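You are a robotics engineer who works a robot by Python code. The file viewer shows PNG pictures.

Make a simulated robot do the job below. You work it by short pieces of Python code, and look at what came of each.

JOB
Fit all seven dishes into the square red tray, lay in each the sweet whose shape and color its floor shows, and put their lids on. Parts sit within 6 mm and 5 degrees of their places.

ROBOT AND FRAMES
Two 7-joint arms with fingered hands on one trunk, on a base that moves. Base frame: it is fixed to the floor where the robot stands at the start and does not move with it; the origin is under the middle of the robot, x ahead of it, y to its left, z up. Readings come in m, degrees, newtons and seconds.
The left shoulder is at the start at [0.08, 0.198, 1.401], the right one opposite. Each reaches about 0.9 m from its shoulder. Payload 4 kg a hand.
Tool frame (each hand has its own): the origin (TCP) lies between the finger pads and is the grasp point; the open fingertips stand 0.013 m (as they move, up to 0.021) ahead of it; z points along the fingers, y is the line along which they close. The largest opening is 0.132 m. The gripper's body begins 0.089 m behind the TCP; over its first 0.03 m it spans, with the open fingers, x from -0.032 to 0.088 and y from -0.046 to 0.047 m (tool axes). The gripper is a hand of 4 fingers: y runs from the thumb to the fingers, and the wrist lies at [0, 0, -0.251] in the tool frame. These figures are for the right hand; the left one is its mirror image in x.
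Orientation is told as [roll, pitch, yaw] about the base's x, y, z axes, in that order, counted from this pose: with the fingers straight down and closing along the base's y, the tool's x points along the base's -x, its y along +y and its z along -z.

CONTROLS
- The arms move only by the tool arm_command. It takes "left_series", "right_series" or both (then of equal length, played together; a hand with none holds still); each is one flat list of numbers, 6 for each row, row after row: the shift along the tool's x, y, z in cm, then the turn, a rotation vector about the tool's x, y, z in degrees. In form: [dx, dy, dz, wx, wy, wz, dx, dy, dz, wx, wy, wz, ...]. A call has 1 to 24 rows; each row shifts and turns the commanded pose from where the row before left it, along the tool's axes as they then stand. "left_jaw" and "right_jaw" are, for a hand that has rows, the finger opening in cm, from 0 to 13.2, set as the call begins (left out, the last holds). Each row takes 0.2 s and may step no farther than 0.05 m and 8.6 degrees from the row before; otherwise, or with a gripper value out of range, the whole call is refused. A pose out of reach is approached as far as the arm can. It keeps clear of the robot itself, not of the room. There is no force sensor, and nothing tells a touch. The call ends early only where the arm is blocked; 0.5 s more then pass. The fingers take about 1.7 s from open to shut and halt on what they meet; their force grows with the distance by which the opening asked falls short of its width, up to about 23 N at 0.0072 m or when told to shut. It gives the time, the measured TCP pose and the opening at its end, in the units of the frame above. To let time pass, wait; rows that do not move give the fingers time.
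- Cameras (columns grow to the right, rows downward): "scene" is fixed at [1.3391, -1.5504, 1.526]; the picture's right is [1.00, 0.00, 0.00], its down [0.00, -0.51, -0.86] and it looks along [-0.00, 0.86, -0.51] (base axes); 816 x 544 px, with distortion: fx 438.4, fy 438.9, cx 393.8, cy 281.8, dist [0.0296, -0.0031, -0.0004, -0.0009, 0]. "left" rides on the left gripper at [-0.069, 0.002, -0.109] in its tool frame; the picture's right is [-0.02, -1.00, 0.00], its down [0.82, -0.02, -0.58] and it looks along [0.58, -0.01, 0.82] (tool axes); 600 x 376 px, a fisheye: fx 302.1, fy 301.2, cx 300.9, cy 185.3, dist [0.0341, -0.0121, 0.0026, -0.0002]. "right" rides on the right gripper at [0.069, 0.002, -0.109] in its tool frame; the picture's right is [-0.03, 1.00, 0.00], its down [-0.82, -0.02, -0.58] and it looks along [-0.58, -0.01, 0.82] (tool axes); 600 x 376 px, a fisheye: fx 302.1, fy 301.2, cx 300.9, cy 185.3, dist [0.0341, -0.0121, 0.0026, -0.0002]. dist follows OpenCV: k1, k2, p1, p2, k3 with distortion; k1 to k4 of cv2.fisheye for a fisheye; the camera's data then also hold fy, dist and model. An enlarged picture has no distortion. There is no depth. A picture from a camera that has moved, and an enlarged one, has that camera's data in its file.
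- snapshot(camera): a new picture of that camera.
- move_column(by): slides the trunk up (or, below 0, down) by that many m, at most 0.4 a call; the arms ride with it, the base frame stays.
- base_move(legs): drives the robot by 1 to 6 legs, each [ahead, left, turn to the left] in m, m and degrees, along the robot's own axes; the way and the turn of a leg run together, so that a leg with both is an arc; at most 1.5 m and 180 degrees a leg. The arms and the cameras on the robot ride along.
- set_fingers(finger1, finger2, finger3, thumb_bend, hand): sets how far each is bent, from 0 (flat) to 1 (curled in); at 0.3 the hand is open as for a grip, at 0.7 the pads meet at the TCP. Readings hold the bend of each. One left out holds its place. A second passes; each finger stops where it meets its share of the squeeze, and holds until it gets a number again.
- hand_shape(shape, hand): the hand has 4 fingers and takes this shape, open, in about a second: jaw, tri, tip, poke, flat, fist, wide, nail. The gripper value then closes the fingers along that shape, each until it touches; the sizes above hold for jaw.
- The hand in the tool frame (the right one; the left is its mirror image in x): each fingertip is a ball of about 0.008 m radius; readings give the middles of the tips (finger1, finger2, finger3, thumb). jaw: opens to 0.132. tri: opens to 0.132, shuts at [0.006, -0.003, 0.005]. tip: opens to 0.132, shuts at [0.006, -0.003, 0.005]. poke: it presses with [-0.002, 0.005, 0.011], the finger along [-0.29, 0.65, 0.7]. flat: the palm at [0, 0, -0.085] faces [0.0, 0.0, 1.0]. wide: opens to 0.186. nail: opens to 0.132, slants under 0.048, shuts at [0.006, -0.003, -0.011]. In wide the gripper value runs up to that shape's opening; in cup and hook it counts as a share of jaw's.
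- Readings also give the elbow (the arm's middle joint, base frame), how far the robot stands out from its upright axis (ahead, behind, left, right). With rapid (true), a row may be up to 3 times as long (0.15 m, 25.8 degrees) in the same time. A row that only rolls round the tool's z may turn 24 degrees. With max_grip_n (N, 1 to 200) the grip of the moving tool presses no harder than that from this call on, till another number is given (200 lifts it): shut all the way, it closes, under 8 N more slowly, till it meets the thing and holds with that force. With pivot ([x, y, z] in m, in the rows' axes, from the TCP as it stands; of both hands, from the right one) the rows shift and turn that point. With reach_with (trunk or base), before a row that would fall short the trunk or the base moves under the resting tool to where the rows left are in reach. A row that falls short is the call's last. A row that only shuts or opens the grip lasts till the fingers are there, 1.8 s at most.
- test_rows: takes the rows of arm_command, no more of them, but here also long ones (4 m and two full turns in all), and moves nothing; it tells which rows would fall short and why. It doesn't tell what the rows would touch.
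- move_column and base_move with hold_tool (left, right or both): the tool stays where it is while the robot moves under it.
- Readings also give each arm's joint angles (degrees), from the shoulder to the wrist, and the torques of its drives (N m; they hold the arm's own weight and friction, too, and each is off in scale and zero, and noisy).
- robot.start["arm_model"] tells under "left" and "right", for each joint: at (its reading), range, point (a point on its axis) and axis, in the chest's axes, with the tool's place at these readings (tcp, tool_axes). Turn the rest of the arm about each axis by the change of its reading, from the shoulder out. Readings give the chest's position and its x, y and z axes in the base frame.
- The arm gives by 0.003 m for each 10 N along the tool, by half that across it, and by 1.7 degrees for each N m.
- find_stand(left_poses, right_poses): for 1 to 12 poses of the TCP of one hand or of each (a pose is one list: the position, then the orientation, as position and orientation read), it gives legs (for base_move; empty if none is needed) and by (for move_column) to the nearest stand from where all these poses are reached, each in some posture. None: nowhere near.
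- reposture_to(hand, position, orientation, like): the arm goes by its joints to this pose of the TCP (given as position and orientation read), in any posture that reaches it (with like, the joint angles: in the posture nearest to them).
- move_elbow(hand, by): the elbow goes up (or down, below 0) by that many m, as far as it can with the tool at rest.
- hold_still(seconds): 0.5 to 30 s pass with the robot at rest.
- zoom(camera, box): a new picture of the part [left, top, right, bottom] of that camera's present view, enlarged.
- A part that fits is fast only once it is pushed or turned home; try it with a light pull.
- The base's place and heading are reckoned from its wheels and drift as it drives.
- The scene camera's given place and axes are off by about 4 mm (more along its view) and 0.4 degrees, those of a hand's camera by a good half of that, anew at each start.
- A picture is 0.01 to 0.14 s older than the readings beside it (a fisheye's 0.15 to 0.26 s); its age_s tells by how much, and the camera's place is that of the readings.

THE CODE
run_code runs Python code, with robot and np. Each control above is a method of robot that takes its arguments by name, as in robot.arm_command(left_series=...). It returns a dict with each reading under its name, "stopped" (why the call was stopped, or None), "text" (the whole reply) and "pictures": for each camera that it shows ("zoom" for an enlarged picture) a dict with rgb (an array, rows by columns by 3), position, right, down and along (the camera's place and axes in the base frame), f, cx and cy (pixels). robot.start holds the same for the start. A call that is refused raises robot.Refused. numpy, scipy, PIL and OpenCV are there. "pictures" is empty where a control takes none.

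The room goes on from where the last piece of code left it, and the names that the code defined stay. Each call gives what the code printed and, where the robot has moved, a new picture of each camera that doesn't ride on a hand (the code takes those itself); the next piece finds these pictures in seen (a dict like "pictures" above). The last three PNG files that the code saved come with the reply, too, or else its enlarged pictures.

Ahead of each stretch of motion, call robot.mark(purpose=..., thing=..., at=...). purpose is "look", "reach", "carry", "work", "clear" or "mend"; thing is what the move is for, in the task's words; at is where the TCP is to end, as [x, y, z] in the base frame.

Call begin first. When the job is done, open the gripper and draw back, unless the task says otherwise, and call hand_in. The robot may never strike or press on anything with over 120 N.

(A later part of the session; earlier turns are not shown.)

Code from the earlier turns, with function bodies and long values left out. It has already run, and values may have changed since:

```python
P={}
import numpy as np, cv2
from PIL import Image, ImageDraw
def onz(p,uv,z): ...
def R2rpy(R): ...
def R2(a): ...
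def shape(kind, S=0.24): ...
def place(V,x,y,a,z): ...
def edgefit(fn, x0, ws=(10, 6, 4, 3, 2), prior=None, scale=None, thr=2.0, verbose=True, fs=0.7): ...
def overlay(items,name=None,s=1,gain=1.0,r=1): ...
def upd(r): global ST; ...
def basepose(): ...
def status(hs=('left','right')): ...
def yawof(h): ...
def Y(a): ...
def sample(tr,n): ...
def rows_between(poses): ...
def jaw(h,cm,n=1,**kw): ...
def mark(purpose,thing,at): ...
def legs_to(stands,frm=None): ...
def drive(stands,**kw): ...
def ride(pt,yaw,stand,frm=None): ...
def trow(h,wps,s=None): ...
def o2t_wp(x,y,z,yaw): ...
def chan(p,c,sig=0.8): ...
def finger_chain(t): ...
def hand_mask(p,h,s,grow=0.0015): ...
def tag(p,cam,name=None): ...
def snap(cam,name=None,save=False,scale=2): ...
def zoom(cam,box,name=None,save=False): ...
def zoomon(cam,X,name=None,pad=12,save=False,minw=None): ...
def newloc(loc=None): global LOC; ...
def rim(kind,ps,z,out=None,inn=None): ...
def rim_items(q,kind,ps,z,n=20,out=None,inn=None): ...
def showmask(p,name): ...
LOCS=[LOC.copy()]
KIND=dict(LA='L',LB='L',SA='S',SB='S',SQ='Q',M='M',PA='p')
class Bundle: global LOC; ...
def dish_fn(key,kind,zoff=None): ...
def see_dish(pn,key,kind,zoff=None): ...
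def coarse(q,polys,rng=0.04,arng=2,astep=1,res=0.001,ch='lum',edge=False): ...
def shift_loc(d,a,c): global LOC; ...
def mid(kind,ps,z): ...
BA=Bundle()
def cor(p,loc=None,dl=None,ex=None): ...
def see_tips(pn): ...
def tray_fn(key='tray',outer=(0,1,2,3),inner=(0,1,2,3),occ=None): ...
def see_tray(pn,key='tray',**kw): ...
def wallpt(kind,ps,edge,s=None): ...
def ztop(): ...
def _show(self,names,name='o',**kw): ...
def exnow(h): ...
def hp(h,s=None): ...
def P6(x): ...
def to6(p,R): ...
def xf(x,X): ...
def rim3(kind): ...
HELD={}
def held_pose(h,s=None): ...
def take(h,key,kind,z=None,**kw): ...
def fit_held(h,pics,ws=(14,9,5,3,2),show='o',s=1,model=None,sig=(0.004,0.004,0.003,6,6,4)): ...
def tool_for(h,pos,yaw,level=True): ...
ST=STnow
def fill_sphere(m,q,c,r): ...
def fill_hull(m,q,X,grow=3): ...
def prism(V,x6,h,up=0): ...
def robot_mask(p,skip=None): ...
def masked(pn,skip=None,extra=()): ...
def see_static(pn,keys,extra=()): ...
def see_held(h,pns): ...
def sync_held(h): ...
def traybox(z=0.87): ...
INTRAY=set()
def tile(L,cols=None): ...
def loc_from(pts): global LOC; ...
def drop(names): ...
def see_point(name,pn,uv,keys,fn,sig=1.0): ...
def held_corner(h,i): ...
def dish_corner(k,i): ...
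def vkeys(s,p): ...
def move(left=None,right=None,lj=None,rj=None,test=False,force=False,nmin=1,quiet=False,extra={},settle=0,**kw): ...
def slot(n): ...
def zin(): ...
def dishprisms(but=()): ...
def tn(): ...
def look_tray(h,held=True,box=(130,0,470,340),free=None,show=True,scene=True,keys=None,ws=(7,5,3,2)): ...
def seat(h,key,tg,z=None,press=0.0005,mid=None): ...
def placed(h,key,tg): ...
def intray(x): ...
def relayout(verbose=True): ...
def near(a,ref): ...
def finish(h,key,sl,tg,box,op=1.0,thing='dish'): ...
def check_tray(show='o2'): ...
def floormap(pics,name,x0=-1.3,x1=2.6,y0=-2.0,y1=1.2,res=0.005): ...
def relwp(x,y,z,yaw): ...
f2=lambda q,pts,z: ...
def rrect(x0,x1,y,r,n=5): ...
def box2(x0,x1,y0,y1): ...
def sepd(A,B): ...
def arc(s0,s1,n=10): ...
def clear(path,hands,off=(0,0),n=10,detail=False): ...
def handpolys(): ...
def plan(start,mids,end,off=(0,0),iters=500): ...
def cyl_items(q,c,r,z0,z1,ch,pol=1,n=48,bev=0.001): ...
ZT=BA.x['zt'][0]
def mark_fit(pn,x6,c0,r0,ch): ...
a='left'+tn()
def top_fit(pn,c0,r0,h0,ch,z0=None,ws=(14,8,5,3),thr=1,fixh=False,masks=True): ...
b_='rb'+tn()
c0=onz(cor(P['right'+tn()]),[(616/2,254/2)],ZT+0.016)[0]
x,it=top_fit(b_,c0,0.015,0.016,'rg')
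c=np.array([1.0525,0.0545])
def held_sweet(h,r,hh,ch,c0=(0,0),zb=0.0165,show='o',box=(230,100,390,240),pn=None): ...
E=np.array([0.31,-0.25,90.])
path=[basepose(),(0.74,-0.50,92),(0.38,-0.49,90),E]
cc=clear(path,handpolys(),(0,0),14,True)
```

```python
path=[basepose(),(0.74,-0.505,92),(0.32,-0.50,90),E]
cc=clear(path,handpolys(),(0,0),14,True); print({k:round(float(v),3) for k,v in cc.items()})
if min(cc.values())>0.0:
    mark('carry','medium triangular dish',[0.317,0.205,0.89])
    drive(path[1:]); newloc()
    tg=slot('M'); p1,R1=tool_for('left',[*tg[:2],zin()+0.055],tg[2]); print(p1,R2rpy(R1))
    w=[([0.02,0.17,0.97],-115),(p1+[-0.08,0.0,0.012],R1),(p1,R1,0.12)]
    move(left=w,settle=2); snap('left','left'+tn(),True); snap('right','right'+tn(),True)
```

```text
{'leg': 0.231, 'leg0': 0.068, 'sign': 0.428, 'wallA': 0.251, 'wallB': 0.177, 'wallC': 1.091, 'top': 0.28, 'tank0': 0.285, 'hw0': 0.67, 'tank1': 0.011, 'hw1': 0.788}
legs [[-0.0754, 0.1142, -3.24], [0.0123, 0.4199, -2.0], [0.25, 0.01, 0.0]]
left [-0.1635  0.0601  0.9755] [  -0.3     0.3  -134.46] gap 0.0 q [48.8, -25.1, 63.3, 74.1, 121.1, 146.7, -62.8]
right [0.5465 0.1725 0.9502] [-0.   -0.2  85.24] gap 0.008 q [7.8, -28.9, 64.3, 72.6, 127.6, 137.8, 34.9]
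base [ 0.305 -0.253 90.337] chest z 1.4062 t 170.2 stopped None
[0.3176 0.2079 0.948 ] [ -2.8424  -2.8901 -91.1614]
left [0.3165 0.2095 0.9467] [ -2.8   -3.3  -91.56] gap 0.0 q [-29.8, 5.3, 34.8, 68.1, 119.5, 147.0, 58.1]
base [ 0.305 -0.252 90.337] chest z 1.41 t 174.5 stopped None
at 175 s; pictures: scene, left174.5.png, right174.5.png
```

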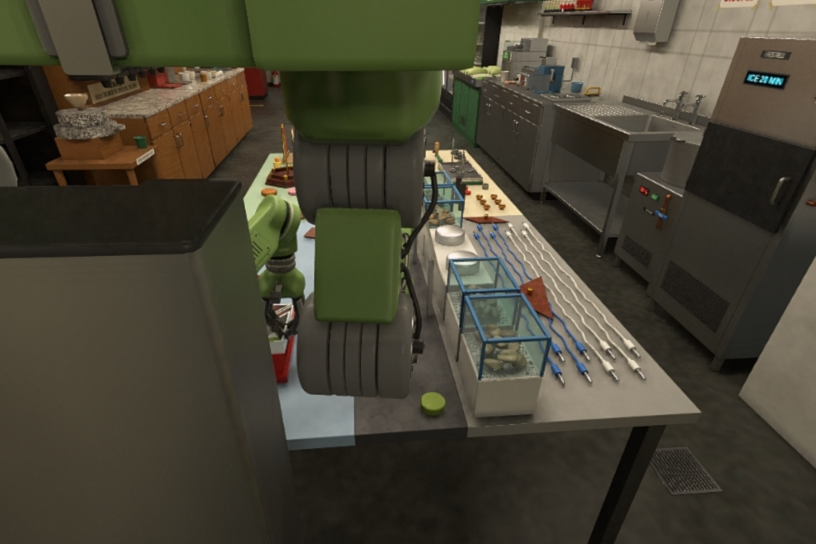

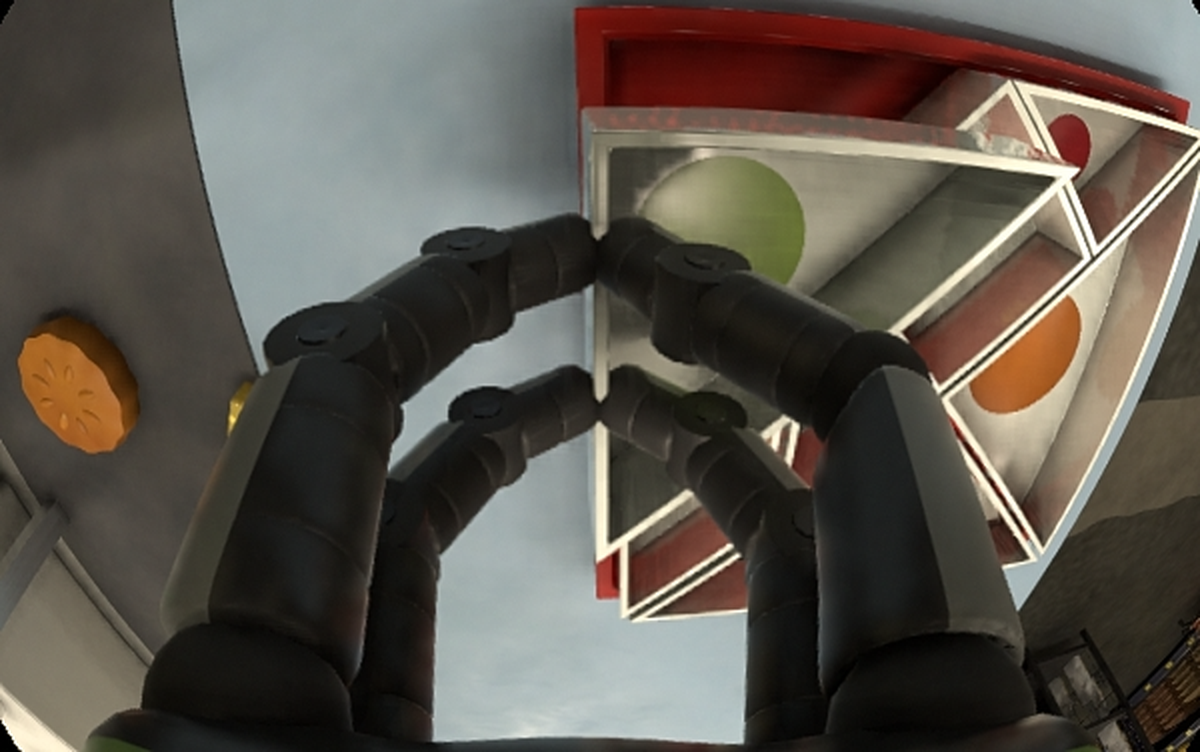

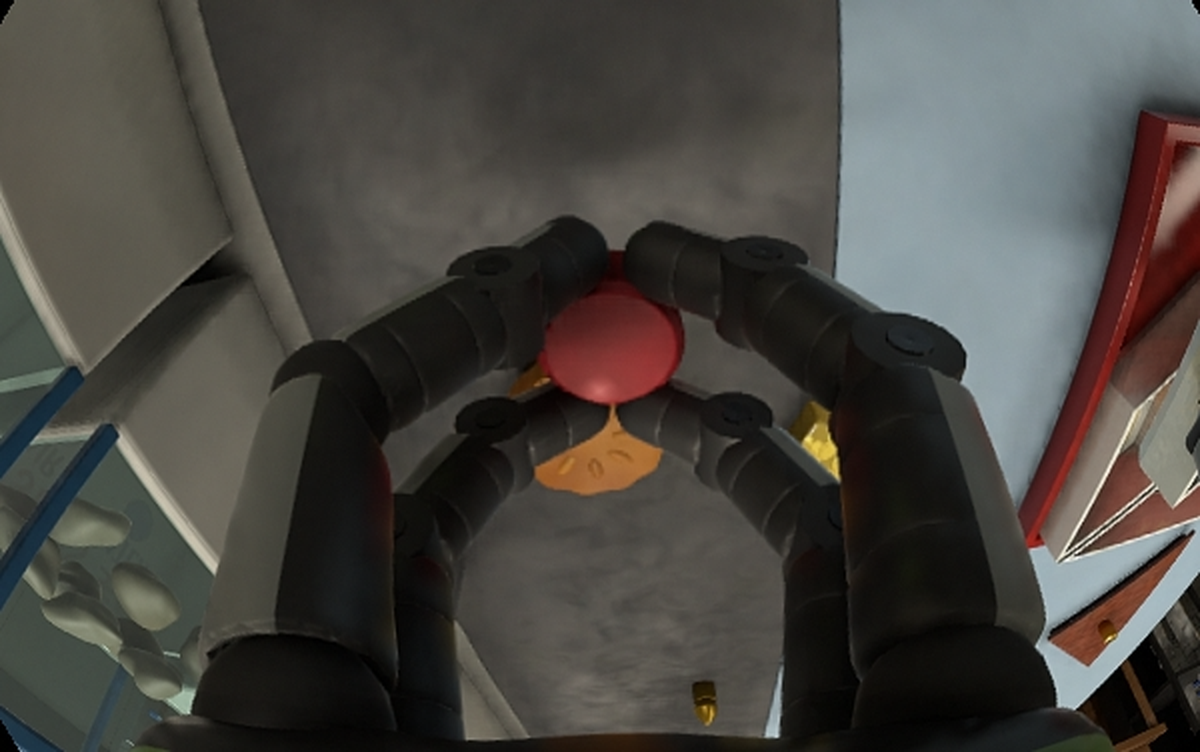

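```python
t=tn(); C=place(shape('T',BA.x['trd'][0]),*BA.x['tray'],ZT+BA.x['trd'][2]); h2=lambda x,y:(x/2-.25,y/2-.25)
loc_from([('left'+t,h2(576,9),C[1]),('left'+t,h2(598,597),C[2]),('left'+t,h2(1189,102),C[0]),('right'+t,h2(1166,121),C[1])])
def look_hand(h,boxes,held=True,ws=(10,7,4,2),keys=None,show=True,scene=False,extra=()):
    t=tn(); pns=[]
    for i,b in enumerate(boxes): pns.append(f'{h}{t}_{i}'); zoom(h,b,pns[-1])
    if scene: zoomon('scene',np.vstack([traybox(0.85),traybox(0.93)]),'s'+t); pns.append('s'+t)
    n=[]
    for pn in pns: n+=see_static(pn,['tray'],extra=dishprisms()+list(extra))+see_static(pn,sorted(INTRAY) if keys is None else keys,extra=extra)
    if held: n+=see_held(h,pns)
    fr=[('ex',h,ST['time_s']),('loc',len(LOCS)-1)]+([('held',h,ST['time_s'])] if held else [])
    for w in ws[:-1]: BA.match(n,w); BA.solve(fr,2)
    BA.run(n,ws=ws[-1:],free=fr)
    if held: sync_held(h)
    print(h,'at',hp(h)[0].round(4),R2rpy(hp(h)[1]).round(2))
    if show: BA.show(n,s=1.3)
    return n
n=look_hand('left',[(270,0,450,180),(420,20,600,220),(270,180,540,330)]); print(slot('M'))
```

```text
loc [ 0.8265 -1.0569  7.3479] res [[-0.0006, 0.0008], [-0.0006, -0.0018], [-0.0004, 0.0006], [0.0016, 0.0003]]
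  left174.5_0:tray: 13/144 inl 9 med 0.86;  left174.5_0:LA*: 0/120 inl 0 med -1.00;  left174.5_0:LB*: 0/120 inl 0 med -1.00;  left174.5_0:PA*: 0/160 inl 0 med -1.00;  left174.5_0:SA*: 0/120 inl 0 med -1.00;  left174.5_0:SB*: 0/120 inl 0 med -1.00;  left174.5_0:SQ*: 0/160 inl 0 med -1.00;  left174.5_1:tray: 18/144 inl 18 med 0.39;  left174.5_1:LA*: 66/120 inl 66 med 0.16;  left174.5_1:LB*: 0/120 inl 0 med -1.00;  left174.5_1:PA*: 0/160 inl 0 med -1.00;  left174.5_1:SA*: 106/120 inl 103 med 0.16;  left174.5_1:SB*: 0/120 inl 0 med -1.00;  left174.5_1:SQ*: 59/160 inl 59 med 0.11;  left174.5_2:tray: 1/144 inl 1 med 0.85;  left174.5_2:LA*: 29/120 inl 29 med 0.14;  left174.5_2:LB*: 23/120 inl 23 med 0.06;  left174.5_2:PA*: 46/160 inl 46 med 0.04;  left174.5_2:SA*: 2/120 inl 2 med 0.15;  left174.5_2:SB*: 1/120 inl 1 med 0.01;  left174.5_2:SQ*: 31/160 inl 31 med 0.22;  left174.5_0:heldleft: 39/144 inl 30 med 0.63;  left174.5_1:heldleft: 43/144 inl 37 med 0.42;  left174.5_2:heldleft: 43/144 inl 37 med 0.37;
left held at [   0.2873    0.2196    0.9438    1.7243    0.9702 -136.2185] in tool [  -0.0048   -0.0392    0.0048    1.547    -5.1755 -136.5877]
left at [0.3269 0.2226 0.9465] [ -2.76  -3.18 -92.74]
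[   0.2785    0.2039 -134.9493]
at 175 s; pictures: o.png
```

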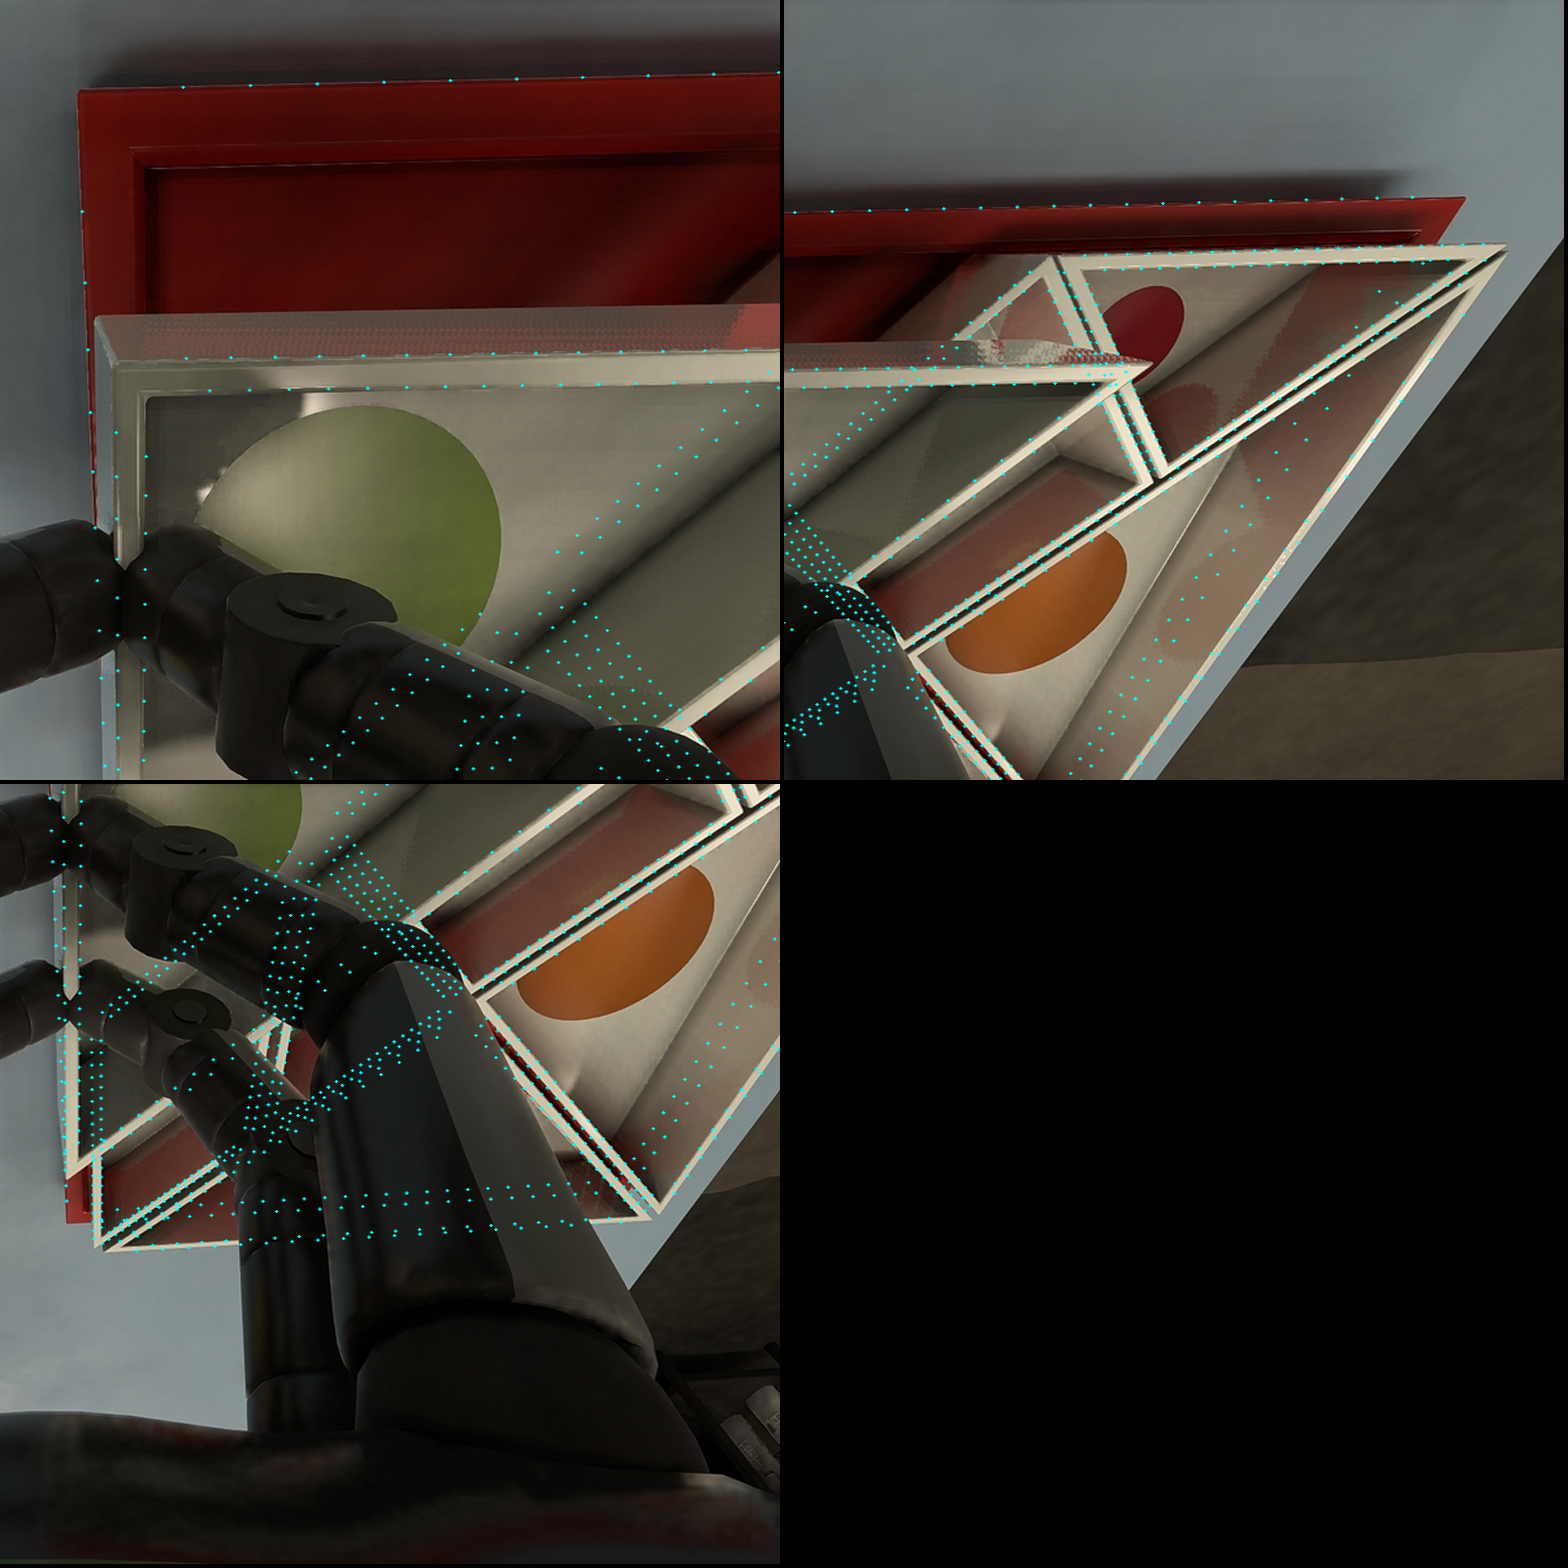

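```python
tg=slot('M'); p1,R1=tool_for('left',[*tg[:2],zin()+0.039],tg[2])
move(left=[(p1,R1,0.07)],settle=2)
n=look_hand('left',[(270,0,600,330),(420,20,600,220)]); print(slot('M'))
```

```text
left [0.3189 0.2102 0.9322] [ -4.6   -2.7  -91.03] gap 0.0 q [-30.7, 2.5, 33.7, 70.8, 118.9, 145.6, 61.2]
base [ 0.307 -0.238 89.166] chest z 1.41 t 175.8 stopped None
  left175.8_0:tray: 39/144 inl 19 med 1.00;  left175.8_0:LA*: 60/120 inl 60 med 0.09;  left175.8_0:LB*: 33/120 inl 33 med 0.29;  left175.8_0:PA*: 65/160 inl 65 med 0.18;  left175.8_0:SA*: 90/120 inl 90 med 0.18;  left175.8_0:SB*: 1/120 inl 1 med 0.19;  left175.8_0:SQ*: 38/160 inl 38 med 0.14;  left175.8_1:tray: 16/144 inl 0 med 1.64;  left175.8_1:LA*: 57/120 inl 57 med 0.24;  left175.8_1:LB*: 0/120 inl 0 med -1.00;  left175.8_1:PA*: 0/160 inl 0 med -1.00;  left175.8_1:SA*: 93/120 inl 89 med 0.14;  left175.8_1:SB*: 0/120 inl 0 med -1.00;  left175.8_1:SQ*: 38/160 inl 38 med 0.21;  left175.8_0:heldleft: 99/144 inl 90 med 0.19;  left175.8_1:heldleft: 43/144 inl 34 med 0.40;
left held at [   0.2777    0.2039    0.93      0.0052   -0.4498 -134.1876] in tool [  -0.0046   -0.0387    0.0047    1.4902   -4.679  -136.9559]
left at [0.3167 0.208  0.9314] [ -4.59  -2.73 -90.98]
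[   0.2785    0.2039 -134.9493]
at 176 s; pictures: scene, o.png
```

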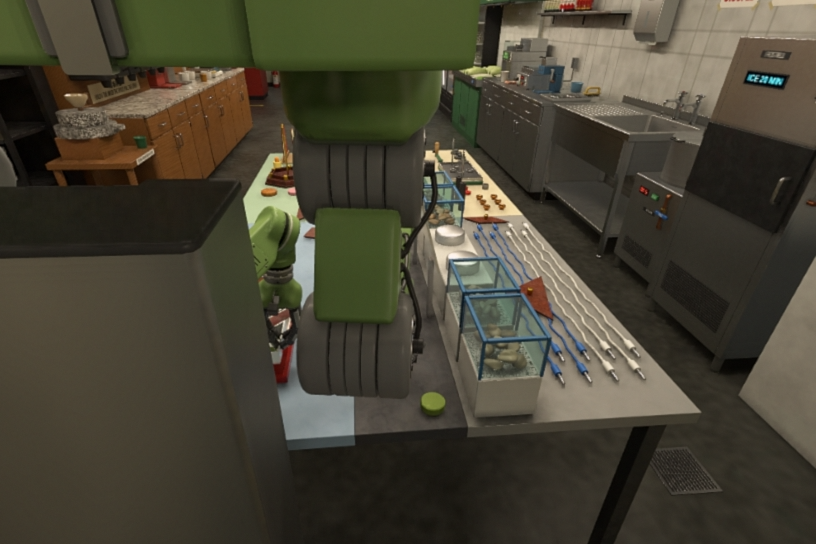

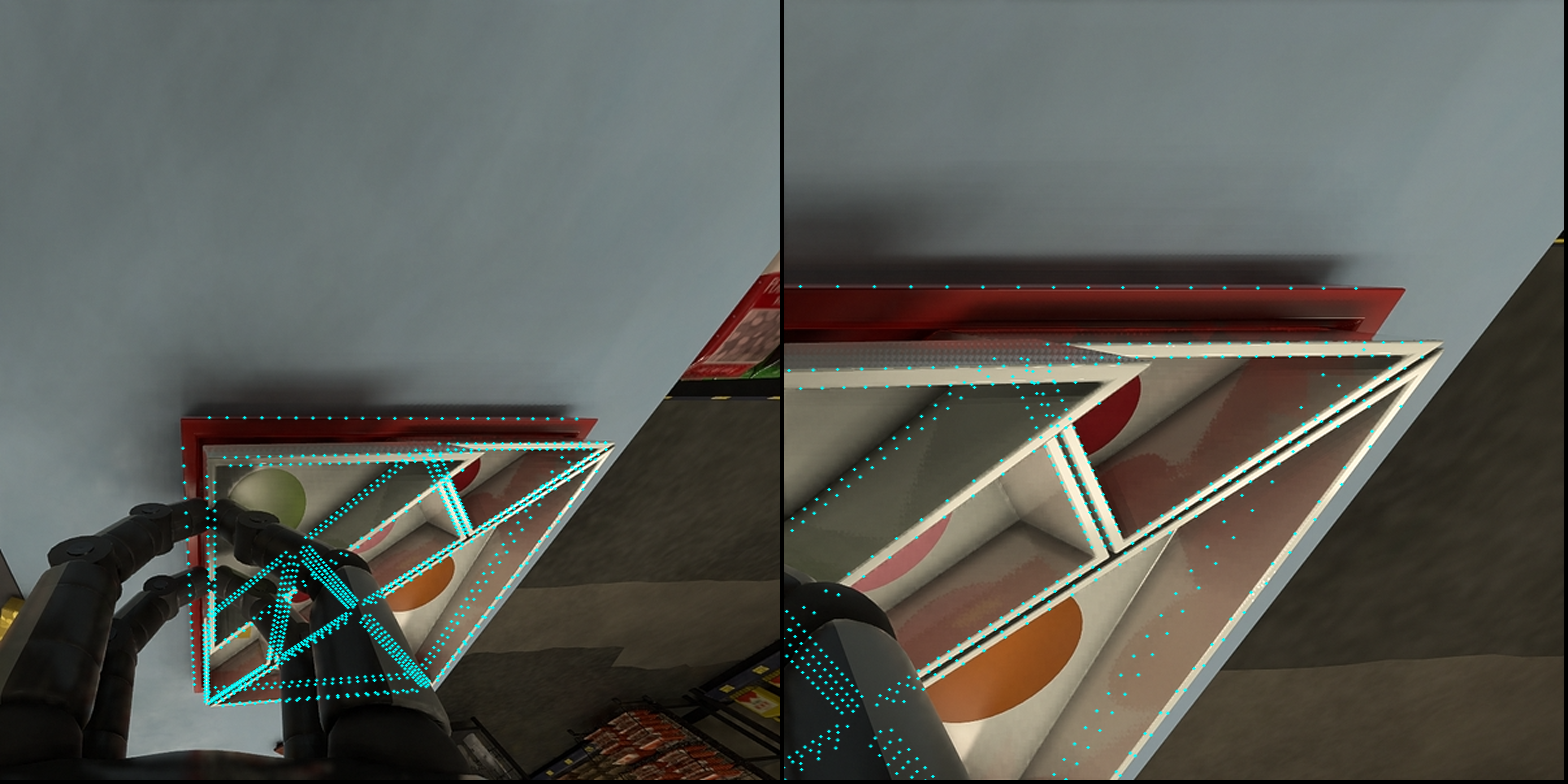

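```python
tg=slot('M'); finish('left','M','M',tg,[270,0,580,330],1.0,'medium triangular dish')
p0,R0_=hp('left')
w=[(p0+[0,0,0.035],R0_,0.1),([0.15,0.2,0.97],-125),([-0.11,0.21,1.0],-180)]
move(left=w[:1],v=0.1,quiet=True) if False else None
move(left=w,w=41,settle=1)
snap('left','left'+tn(),True);
```

```text
left [0.3187 0.2101 0.8936] [ -4.6   -2.1  -91.53] gap 0.0 q [-30.9, 4.7, 25.8, 71.7, 126.6, 134.9, 69.0]
base [ 0.307 -0.238 89.172] chest z 1.41 t 177.5 stopped None
  fit: 98/144 pts, inl 93, med 0.30px
left held at [   0.2788    0.2054    0.8919   -1.3134    0.0955 -134.8627] in tool [  -0.0046   -0.0388    0.0049    0.5571   -4.7388 -136.9218]
error [0.0003 0.0015 0.    ] [-1.3  0.1] 0.09
left gap 0.0098 bend [0.67, 0.68, 0.67, 0.67] None
left [-0.1096  0.213   0.9991] [  0.     0.3  179.57] gap 0.0091 q [31.9, -12.7, 72.4, 49.1, 126.4, 140.0, -85.3]
base [ 0.307 -0.238 89.172] chest z 1.403 t 182.8 stopped None
at 183 s; pictures: scene, left182.8.png
```

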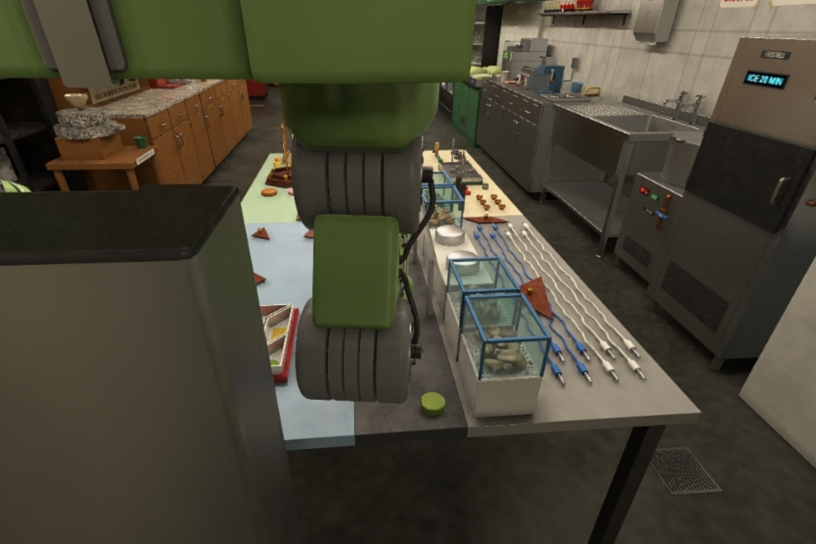

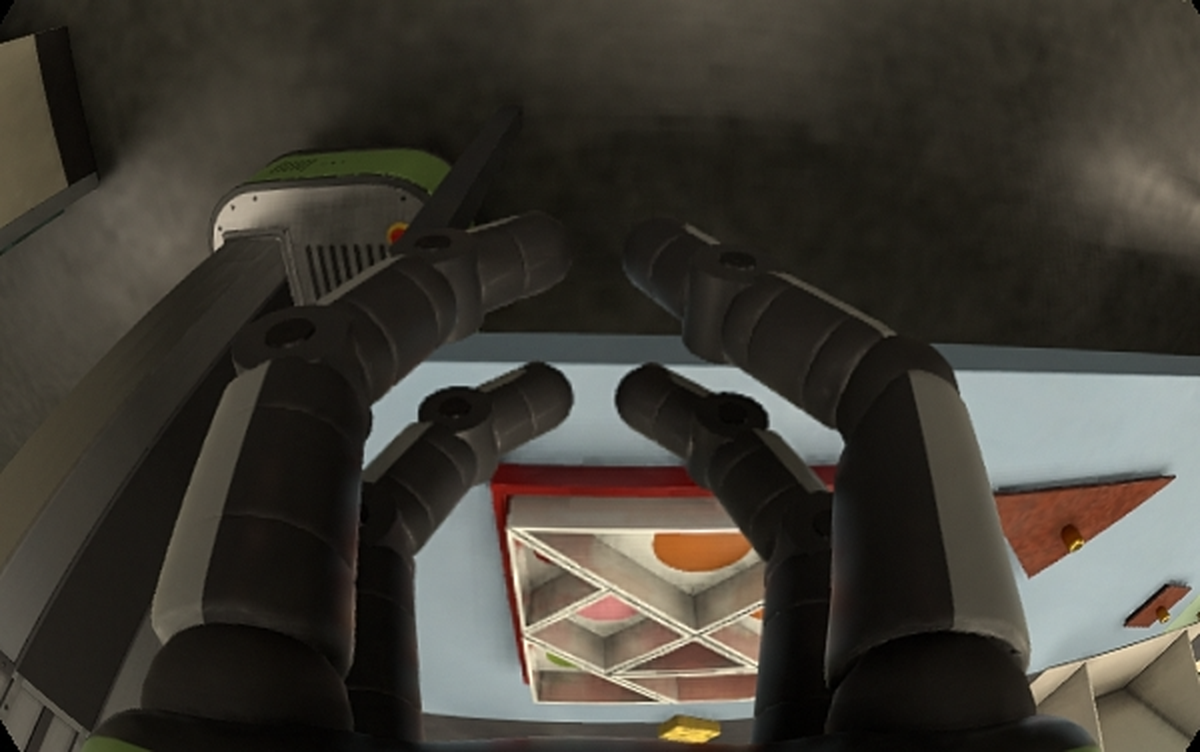

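```python
def incentre(k):
    V=shape(KIND[k])
    if len(V)==3: L=np.array([np.linalg.norm(V[(i+1)%3]-V[(i+2)%3]) for i in range(3)]); ic=L@V/L.sum()
    else: ic=np.zeros(2)
    return R2(BA.x[k][2])@ic+BA.x[k][:2]
a='lv'+tn(); zoom('left',[235,220,400,360],a); n=see_static(a,sorted(INTRAY))+see_static(a,['tray'],extra=dishprisms()); BA.run(n,ws=(8,5,3,2),free=[('ex','left',ST['time_s']),('loc',len(LOCS)-1),'M*']); relayout()
c=incentre('SA*'); print(c)
mark('carry','red sweet',[*c,zin()+0.015])
move(right=[([c[0]+0.05,c[1],0.94],90),([*c,zin()+0.024],90,0.1)],settle=2)
sx=held_sweet('right',0.0162,0.0155,'rg',show=None)
tp,tR=hp('right'); swp=prism(shape('T',0.036),np.r_[tp-[0,0,0.001],0,0,0],0.017)
n=look_hand('right',[(130,0,490,300)],held=False,extra=[swp]); print(c)
```

```text
lv182.8:LA*: 5/120 inl 3 med 0.56;  lv182.8:LB*: 1/120 inl 1 med 0.41;  lv182.8:M*: 80/120 inl 80 med 0.23;  lv182.8:PA*: 21/160 inl 21 med 0.15;  lv182.8:SA*: 85/120 inl 45 med 0.96;  lv182.8:SB*: 7/120 inl 4 med 0.82;  lv182.8:SQ*: 42/160 inl 39 med 0.29;  lv182.8:tray: 24/168 inl 24 med 0.19;
offsets {'L1': [-1.6, 0.1], 'L2': [-1.6, 2.1], 'M': [-0.8, -1.2], 'S1': [-1.4, -0.5], 'Q': [-0.9, -1.1], 'S2': [-0.8, 0.5], 'P': [1.3, 0.3]}
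gaps [('L1|wallu-', 1.9), ('L1|L2', 2.8), ('L1|S1', 2.0), ('L1|Q', 2.6), ('L1|S2', 2.1), ('L2|wallu-', 3.0), ('L2|wallv+', 1.4), ('L2|S2', 2.7), ('M|wallv-', 2.3), ('M|S1', 3.3), ('M|Q', 1.4), ('M|S2', 3.6), ('M|P', 0.9), ('S1|wallu-', 3.2), ('S1|wallv-', 3.0), ('S1|Q', 1.1), ('Q|wallv-', 2.8), ('Q|S2', 2.2), ('S2|P', 3.4), ('P|wallu+', 2.2)]
[0.1357 0.1895]
right [0.1355 0.1893 0.915 ] [-0.1   0.   89.97] gap 0.008 q [-47.5, 19.1, 25.8, 55.1, 136.6, 124.1, 93.4]
base [ 0.307 -0.238 89.173] chest z 1.4026 t 186.2 stopped None
  fit: 22/108 pts, inl 19, med 0.23px
sweet in tool [ 0.0003 -0.0008  0.0151]
  right186.2_0:tray: 11/168 inl 0 med 1.69;  right186.2_0:LA*: 56/120 inl 56 med 0.11;  right186.2_0:LB*: 56/120 inl 56 med 0.11;  right186.2_0:M*: 10/120 inl 1 med 1.32;  right186.2_0:PA*: 0/160 inl 0 med -1.00;  right186.2_0:SA*: 37/120 inl 22 med 0.95;  right186.2_0:SB*: 0/120 inl 0 med -1.00;  right186.2_0:SQ*: 18/160 inl 7 med 1.15;
right at [0.1331 0.1879 0.9153] [-0.    0.03 89.93]
[0.1357 0.1895]
at 186 s; pictures: scene, o.png
```

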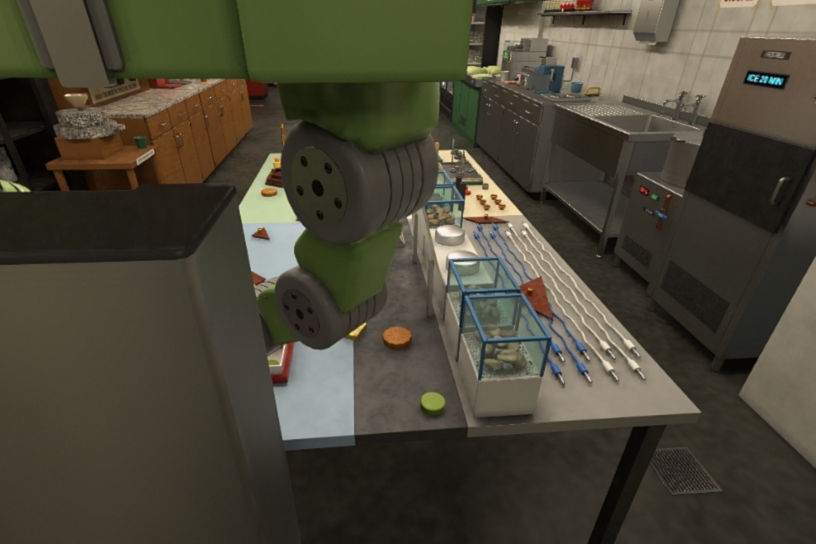

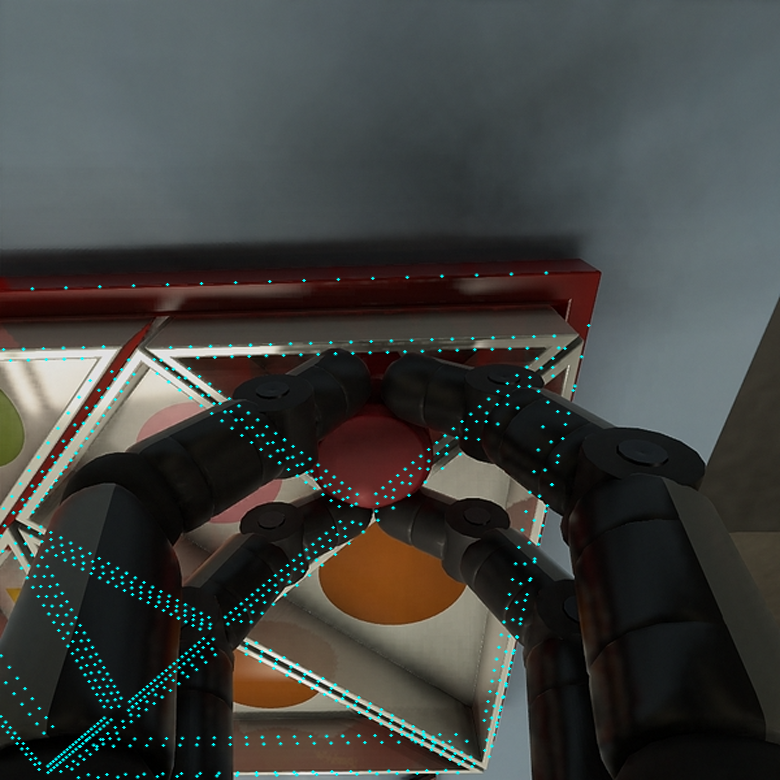

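```python
tp,tR=hp('right'); off=(tR@[sx[0]*0.5,sx[1],0])[:2]
move(right=[([*(c-off),zin()+0.015],90,0.04)])
mark('clear','red sweet',[*c,zin()+0.05])
jaw('right',3.0,n=1); print(ST['right_fingertips'])
zoom('right',[200,40,420,260],'rr',True); zoom('left',[235,220,400,360],'lv',True);
```

```text
right [0.1361 0.1906 0.9069] [-0.1   0.   89.97] gap 0.008 q [-47.1, 19.5, 24.4, 54.7, 137.9, 122.1, 94.3]
base [ 0.307 -0.238 89.17 ] chest z 1.4026 t 187.0 stopped None
right gap 0.0272 bend [0.67, 0.67, 0.66, 0.62] None
[[0.0185, 0.0134, 0.0018], [-0.0181, 0.0161, 0.002], [-0.0182, -0.0166, 0.0037], [0.0193, -0.0181, 0.0028]]
at 188 s; pictures: scene, rr.png, lv.png
```

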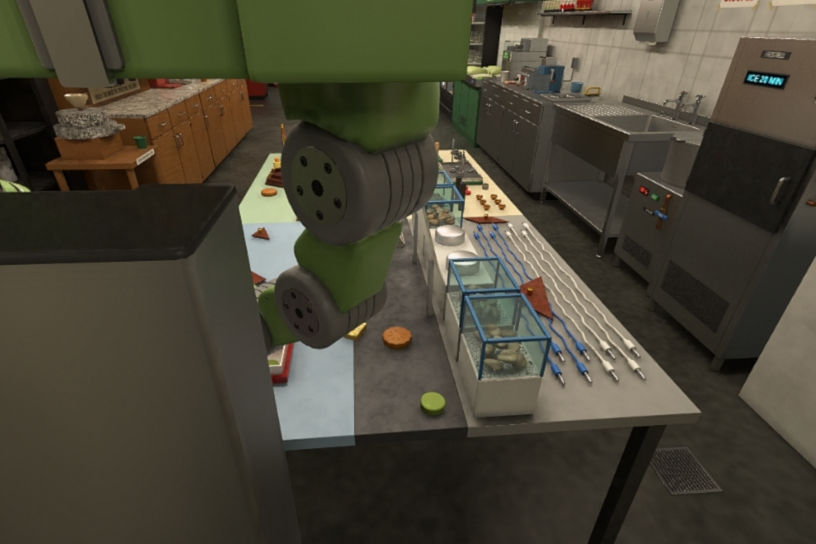

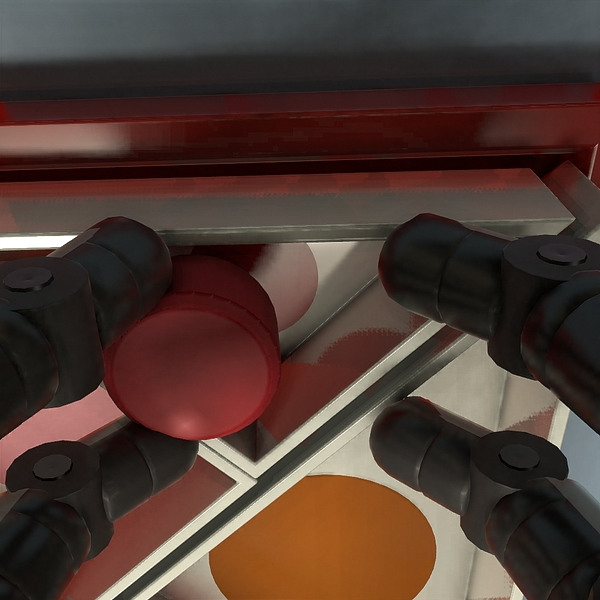

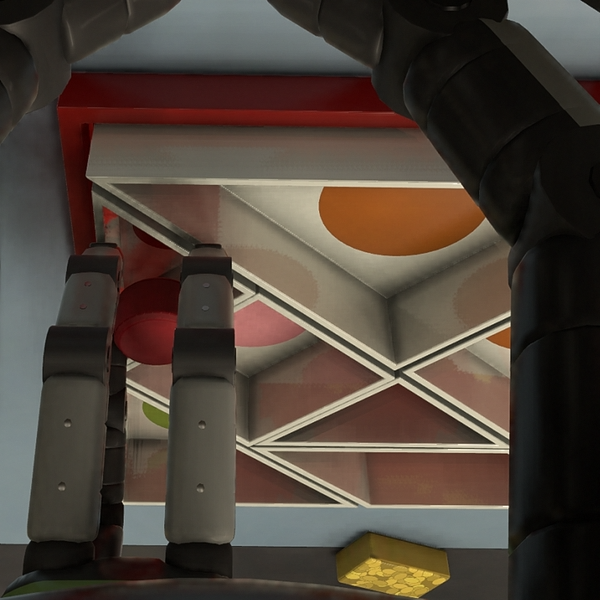

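```python
upd(robot.hold_still(seconds=0.5)); print(ST['right_fingertips'],ST['right_bend']); status(('right',))
zoom('right',[200,40,420,260],'rr',True); zoom('left',[235,240,330,335],'lv',True);
```

```text
[[0.0178, 0.0127, 0.0028], [-0.0185, 0.0136, 0.0024], [-0.0178, -0.0145, 0.003], [0.019, -0.0164, 0.0035]] [0.68, 0.68, 0.67, 0.63]
right [0.136  0.1906 0.9071] [-0.1   0.   89.97] gap 0.0216 q [-47.2, 19.5, 24.5, 54.8, 137.9, 122.1, 94.3]
base [ 0.307 -0.238 89.17 ] chest z 1.4026 t 188.8 stopped None
at 189 s; pictures: scene, rr.png, lv.png
```

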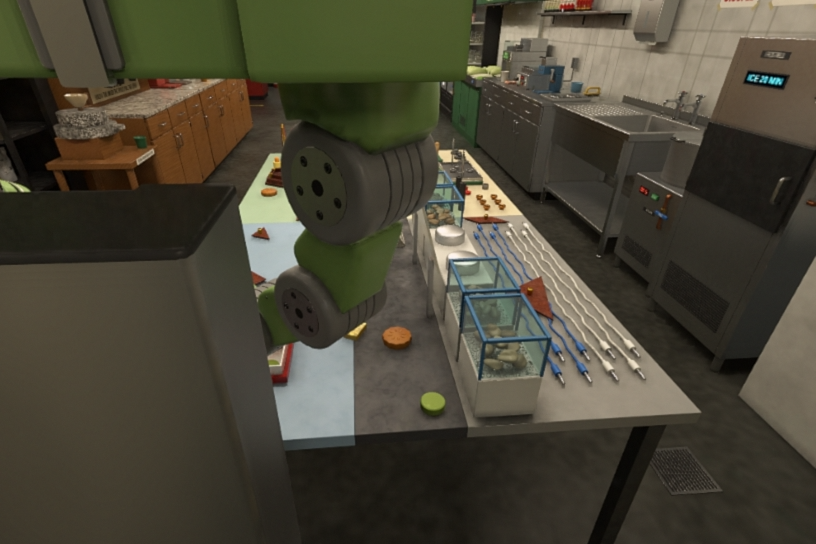

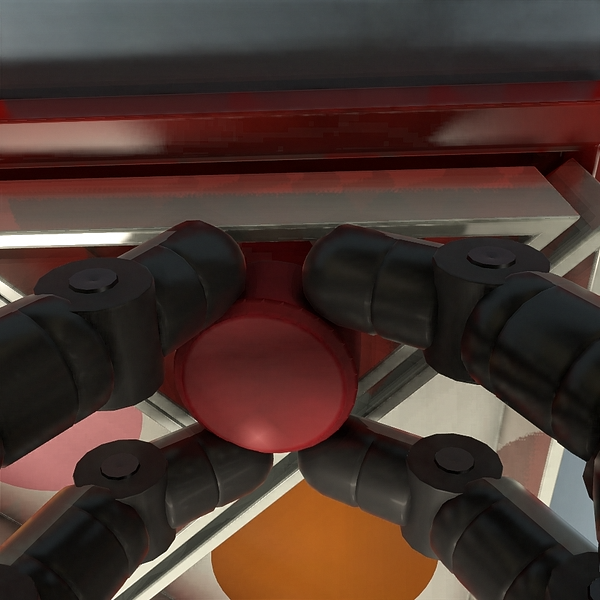

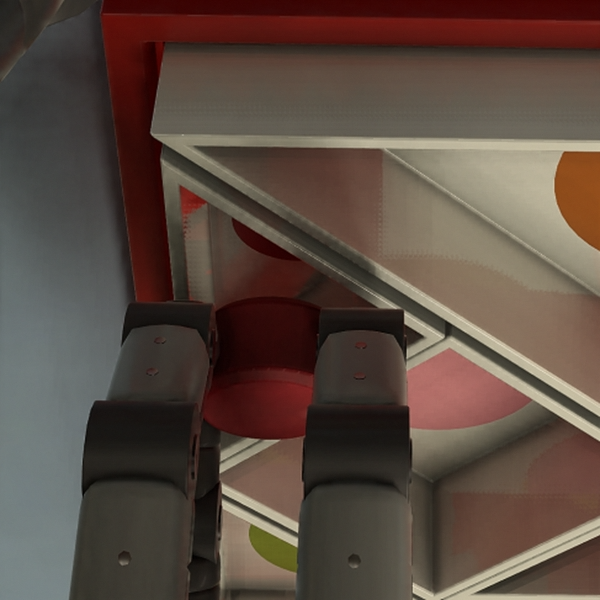

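```python
sx=held_sweet('right',0.0162,0.0155,'rg',show=None)
def fingers(h,**kw):
    r=upd(robot.set_fingers(hand=h,**kw)); print(h,'bend',ST[h+'_bend'],'tips',ST[h+'_fingertips'],'gap',ST[h+'_finger_gap'],r['stopped']); return r
mark('mend','red sweet',[*c,zin()+0.015])
fingers('right',finger2=0.6,thumb_bend=0.6)
zoom('right',[200,40,420,260],'rr',True); sx=held_sweet('right',0.0162,0.0155,'rg',show='o')
```

```text
fit: 18/108 pts, inl 11, med 0.70px
sweet in tool [-0.0015 -0.0001  0.015 ]
right bend [0.66, 0.6, 0.66, 0.58] tips [[0.0182, 0.0158, 0.0048], [-0.0182, 0.0248, 0.0054], [-0.0175, -0.0159, 0.0039], [0.019, -0.0246, 0.0042]] gap 0.0261 None
  fit: 23/108 pts, inl 13, med 0.77px
sweet in tool [-0.0006 -0.0009  0.0197]
at 190 s; pictures: scene, rr.png, o.png
```

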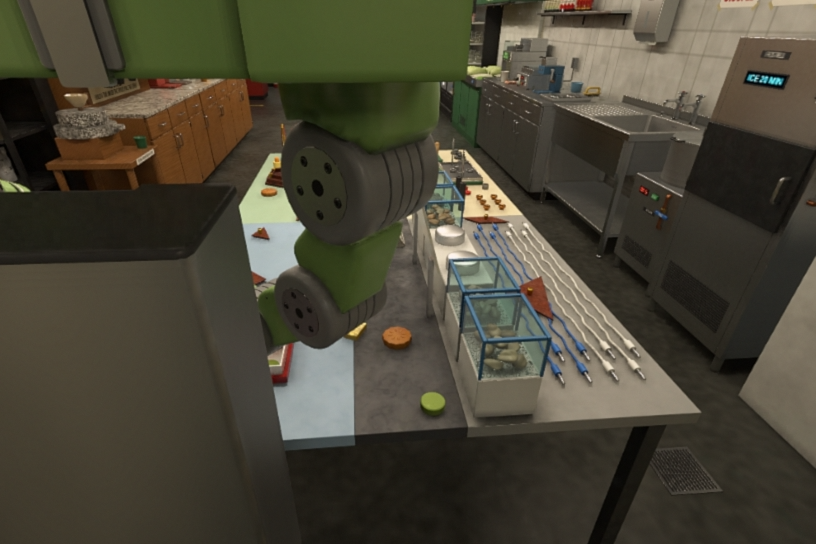

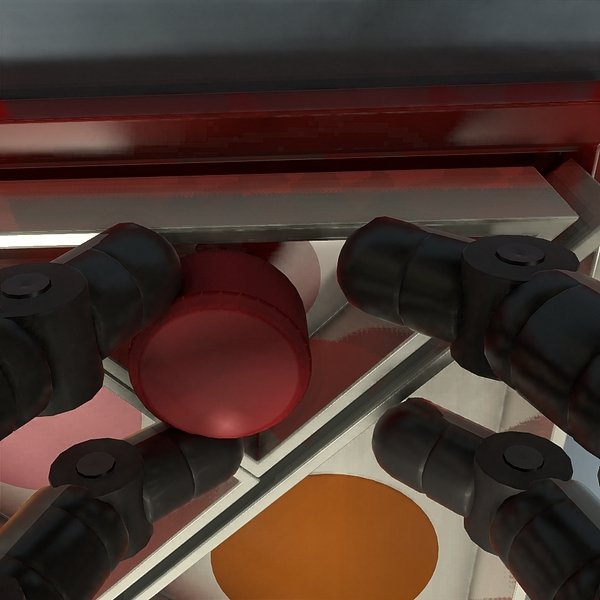

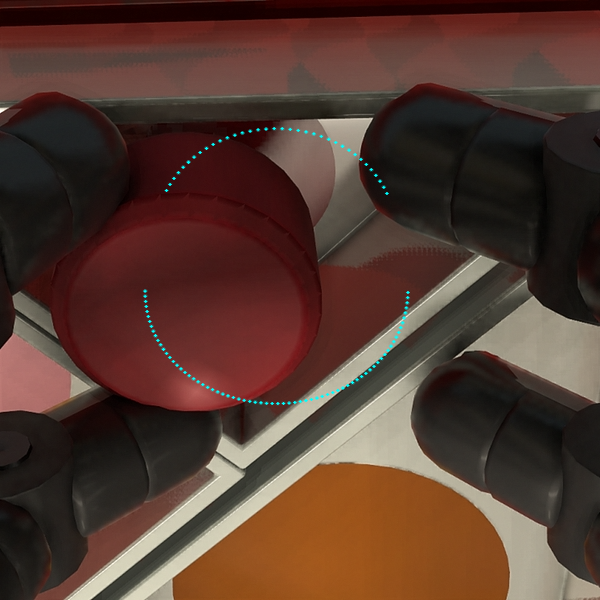

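```python
def sweet_top(h,r,hh,ch,c0,pn=None,box=(200,60,400,260),show='o',ws=(24,16,10,6,3)):
    if pn is None: pn='hs'+h+tn(); zoom(h,box,pn)
    q=BA.pic(P[pn]); tp,tR=q['toolT']
    def fn(x):
        c=tp+tR@np.array(x[:3]); return cyl_items(q,c[:2],r,c[2],c[2]+hh,ch,n=90)
    x=edgefit(fn,c0,scale=[1e-3]*3,ws=ws,thr=1,prior=lambda x:[(x[2]-c0[2])/0.001]); print('sweet in tool',x.round(4),'table',(tp+tR@x).round(4))
    if show: overlay(fn(x),show)
    return x
p_=dict(zoom('right',[200,60,400,260])); p_.pop('_mask'); P['tmp']=p_
sx=sweet_top('right',0.0162,0.0155,'rg',[0,-0.009,0.015],pn='tmp'); print(c,zin())
for t_ in ST['right_fingertips']: print(np.hypot(t_[0]-sx[0],t_[1]-sx[1]).round(4))
zoom('left',[235,240,330,335],'lv',True);
```

```text
fit: 130/135 pts, inl 97, med 0.49px
sweet in tool [ 0.0008 -0.0118  0.0161] table [0.1484 0.1898 0.8913]
[0.1357 0.1895] 0.8918862200011023
0.0326
0.0412
0.0187
0.0223
at 190 s; pictures: o.png, lv.png
```

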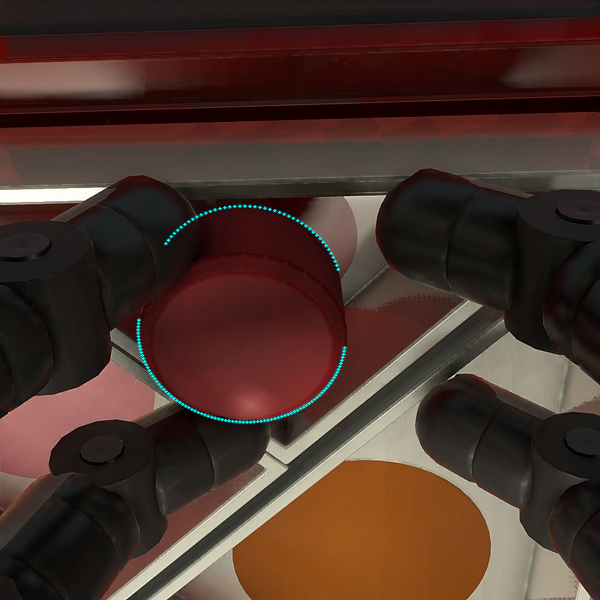

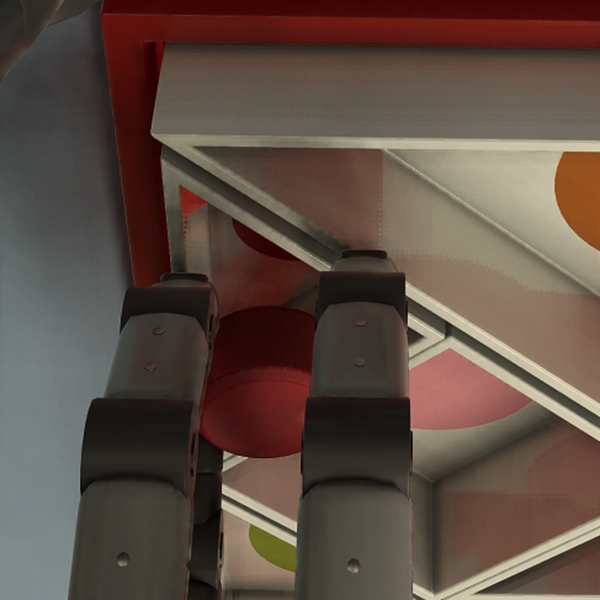

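```python
tp,tR=hp('right'); cur=(tp+tR@sx)[:2]; d=c+[-0.0045,0.0015]-cur
move(right=[(tp+[d[0]*0.3,d[1]*0.3,0.002],90,0.03),(tp+[*d,0.002],90,0.04)])
fingers('right',thumb_bend=0.545); upd(robot.hold_still(seconds=0.5)); print(ST['right_fingertips'])
p_=dict(zoom('right',[170,60,370,260])); p_.pop('_mask'); P['tmp']=p_
sx=sweet_top('right',0.0162,0.0155,'rg',[0.002,-0.017,0.016],pn='tmp'); print(c)
```

```text
right [0.1185 0.1923 0.9086] [-0.1   0.   89.97] gap 0.0261 q [-48.4, 23.5, 22.2, 51.9, 138.9, 120.3, 96.6]
base [ 0.307 -0.238 89.17 ] chest z 1.4026 t 191.1 stopped None
right bend [0.66, 0.6, 0.65, 0.53] tips [[0.0182, 0.0158, 0.0048], [-0.0182, 0.0248, 0.0054], [-0.0179, -0.0167, 0.0044], [0.019, -0.0342, 0.005]] gap 0.0356 None
[[0.0182, 0.0158, 0.0048], [-0.0182, 0.0248, 0.0054], [-0.0179, -0.0167, 0.0044], [0.019, -0.0342, 0.005]]
  fit: 96/135 pts, inl 54, med 0.86px
sweet in tool [ 0.0047 -0.0206  0.0156] table [0.1396 0.1869 0.8933]
[0.1357 0.1895]
at 193 s; pictures: scene, o.png
```

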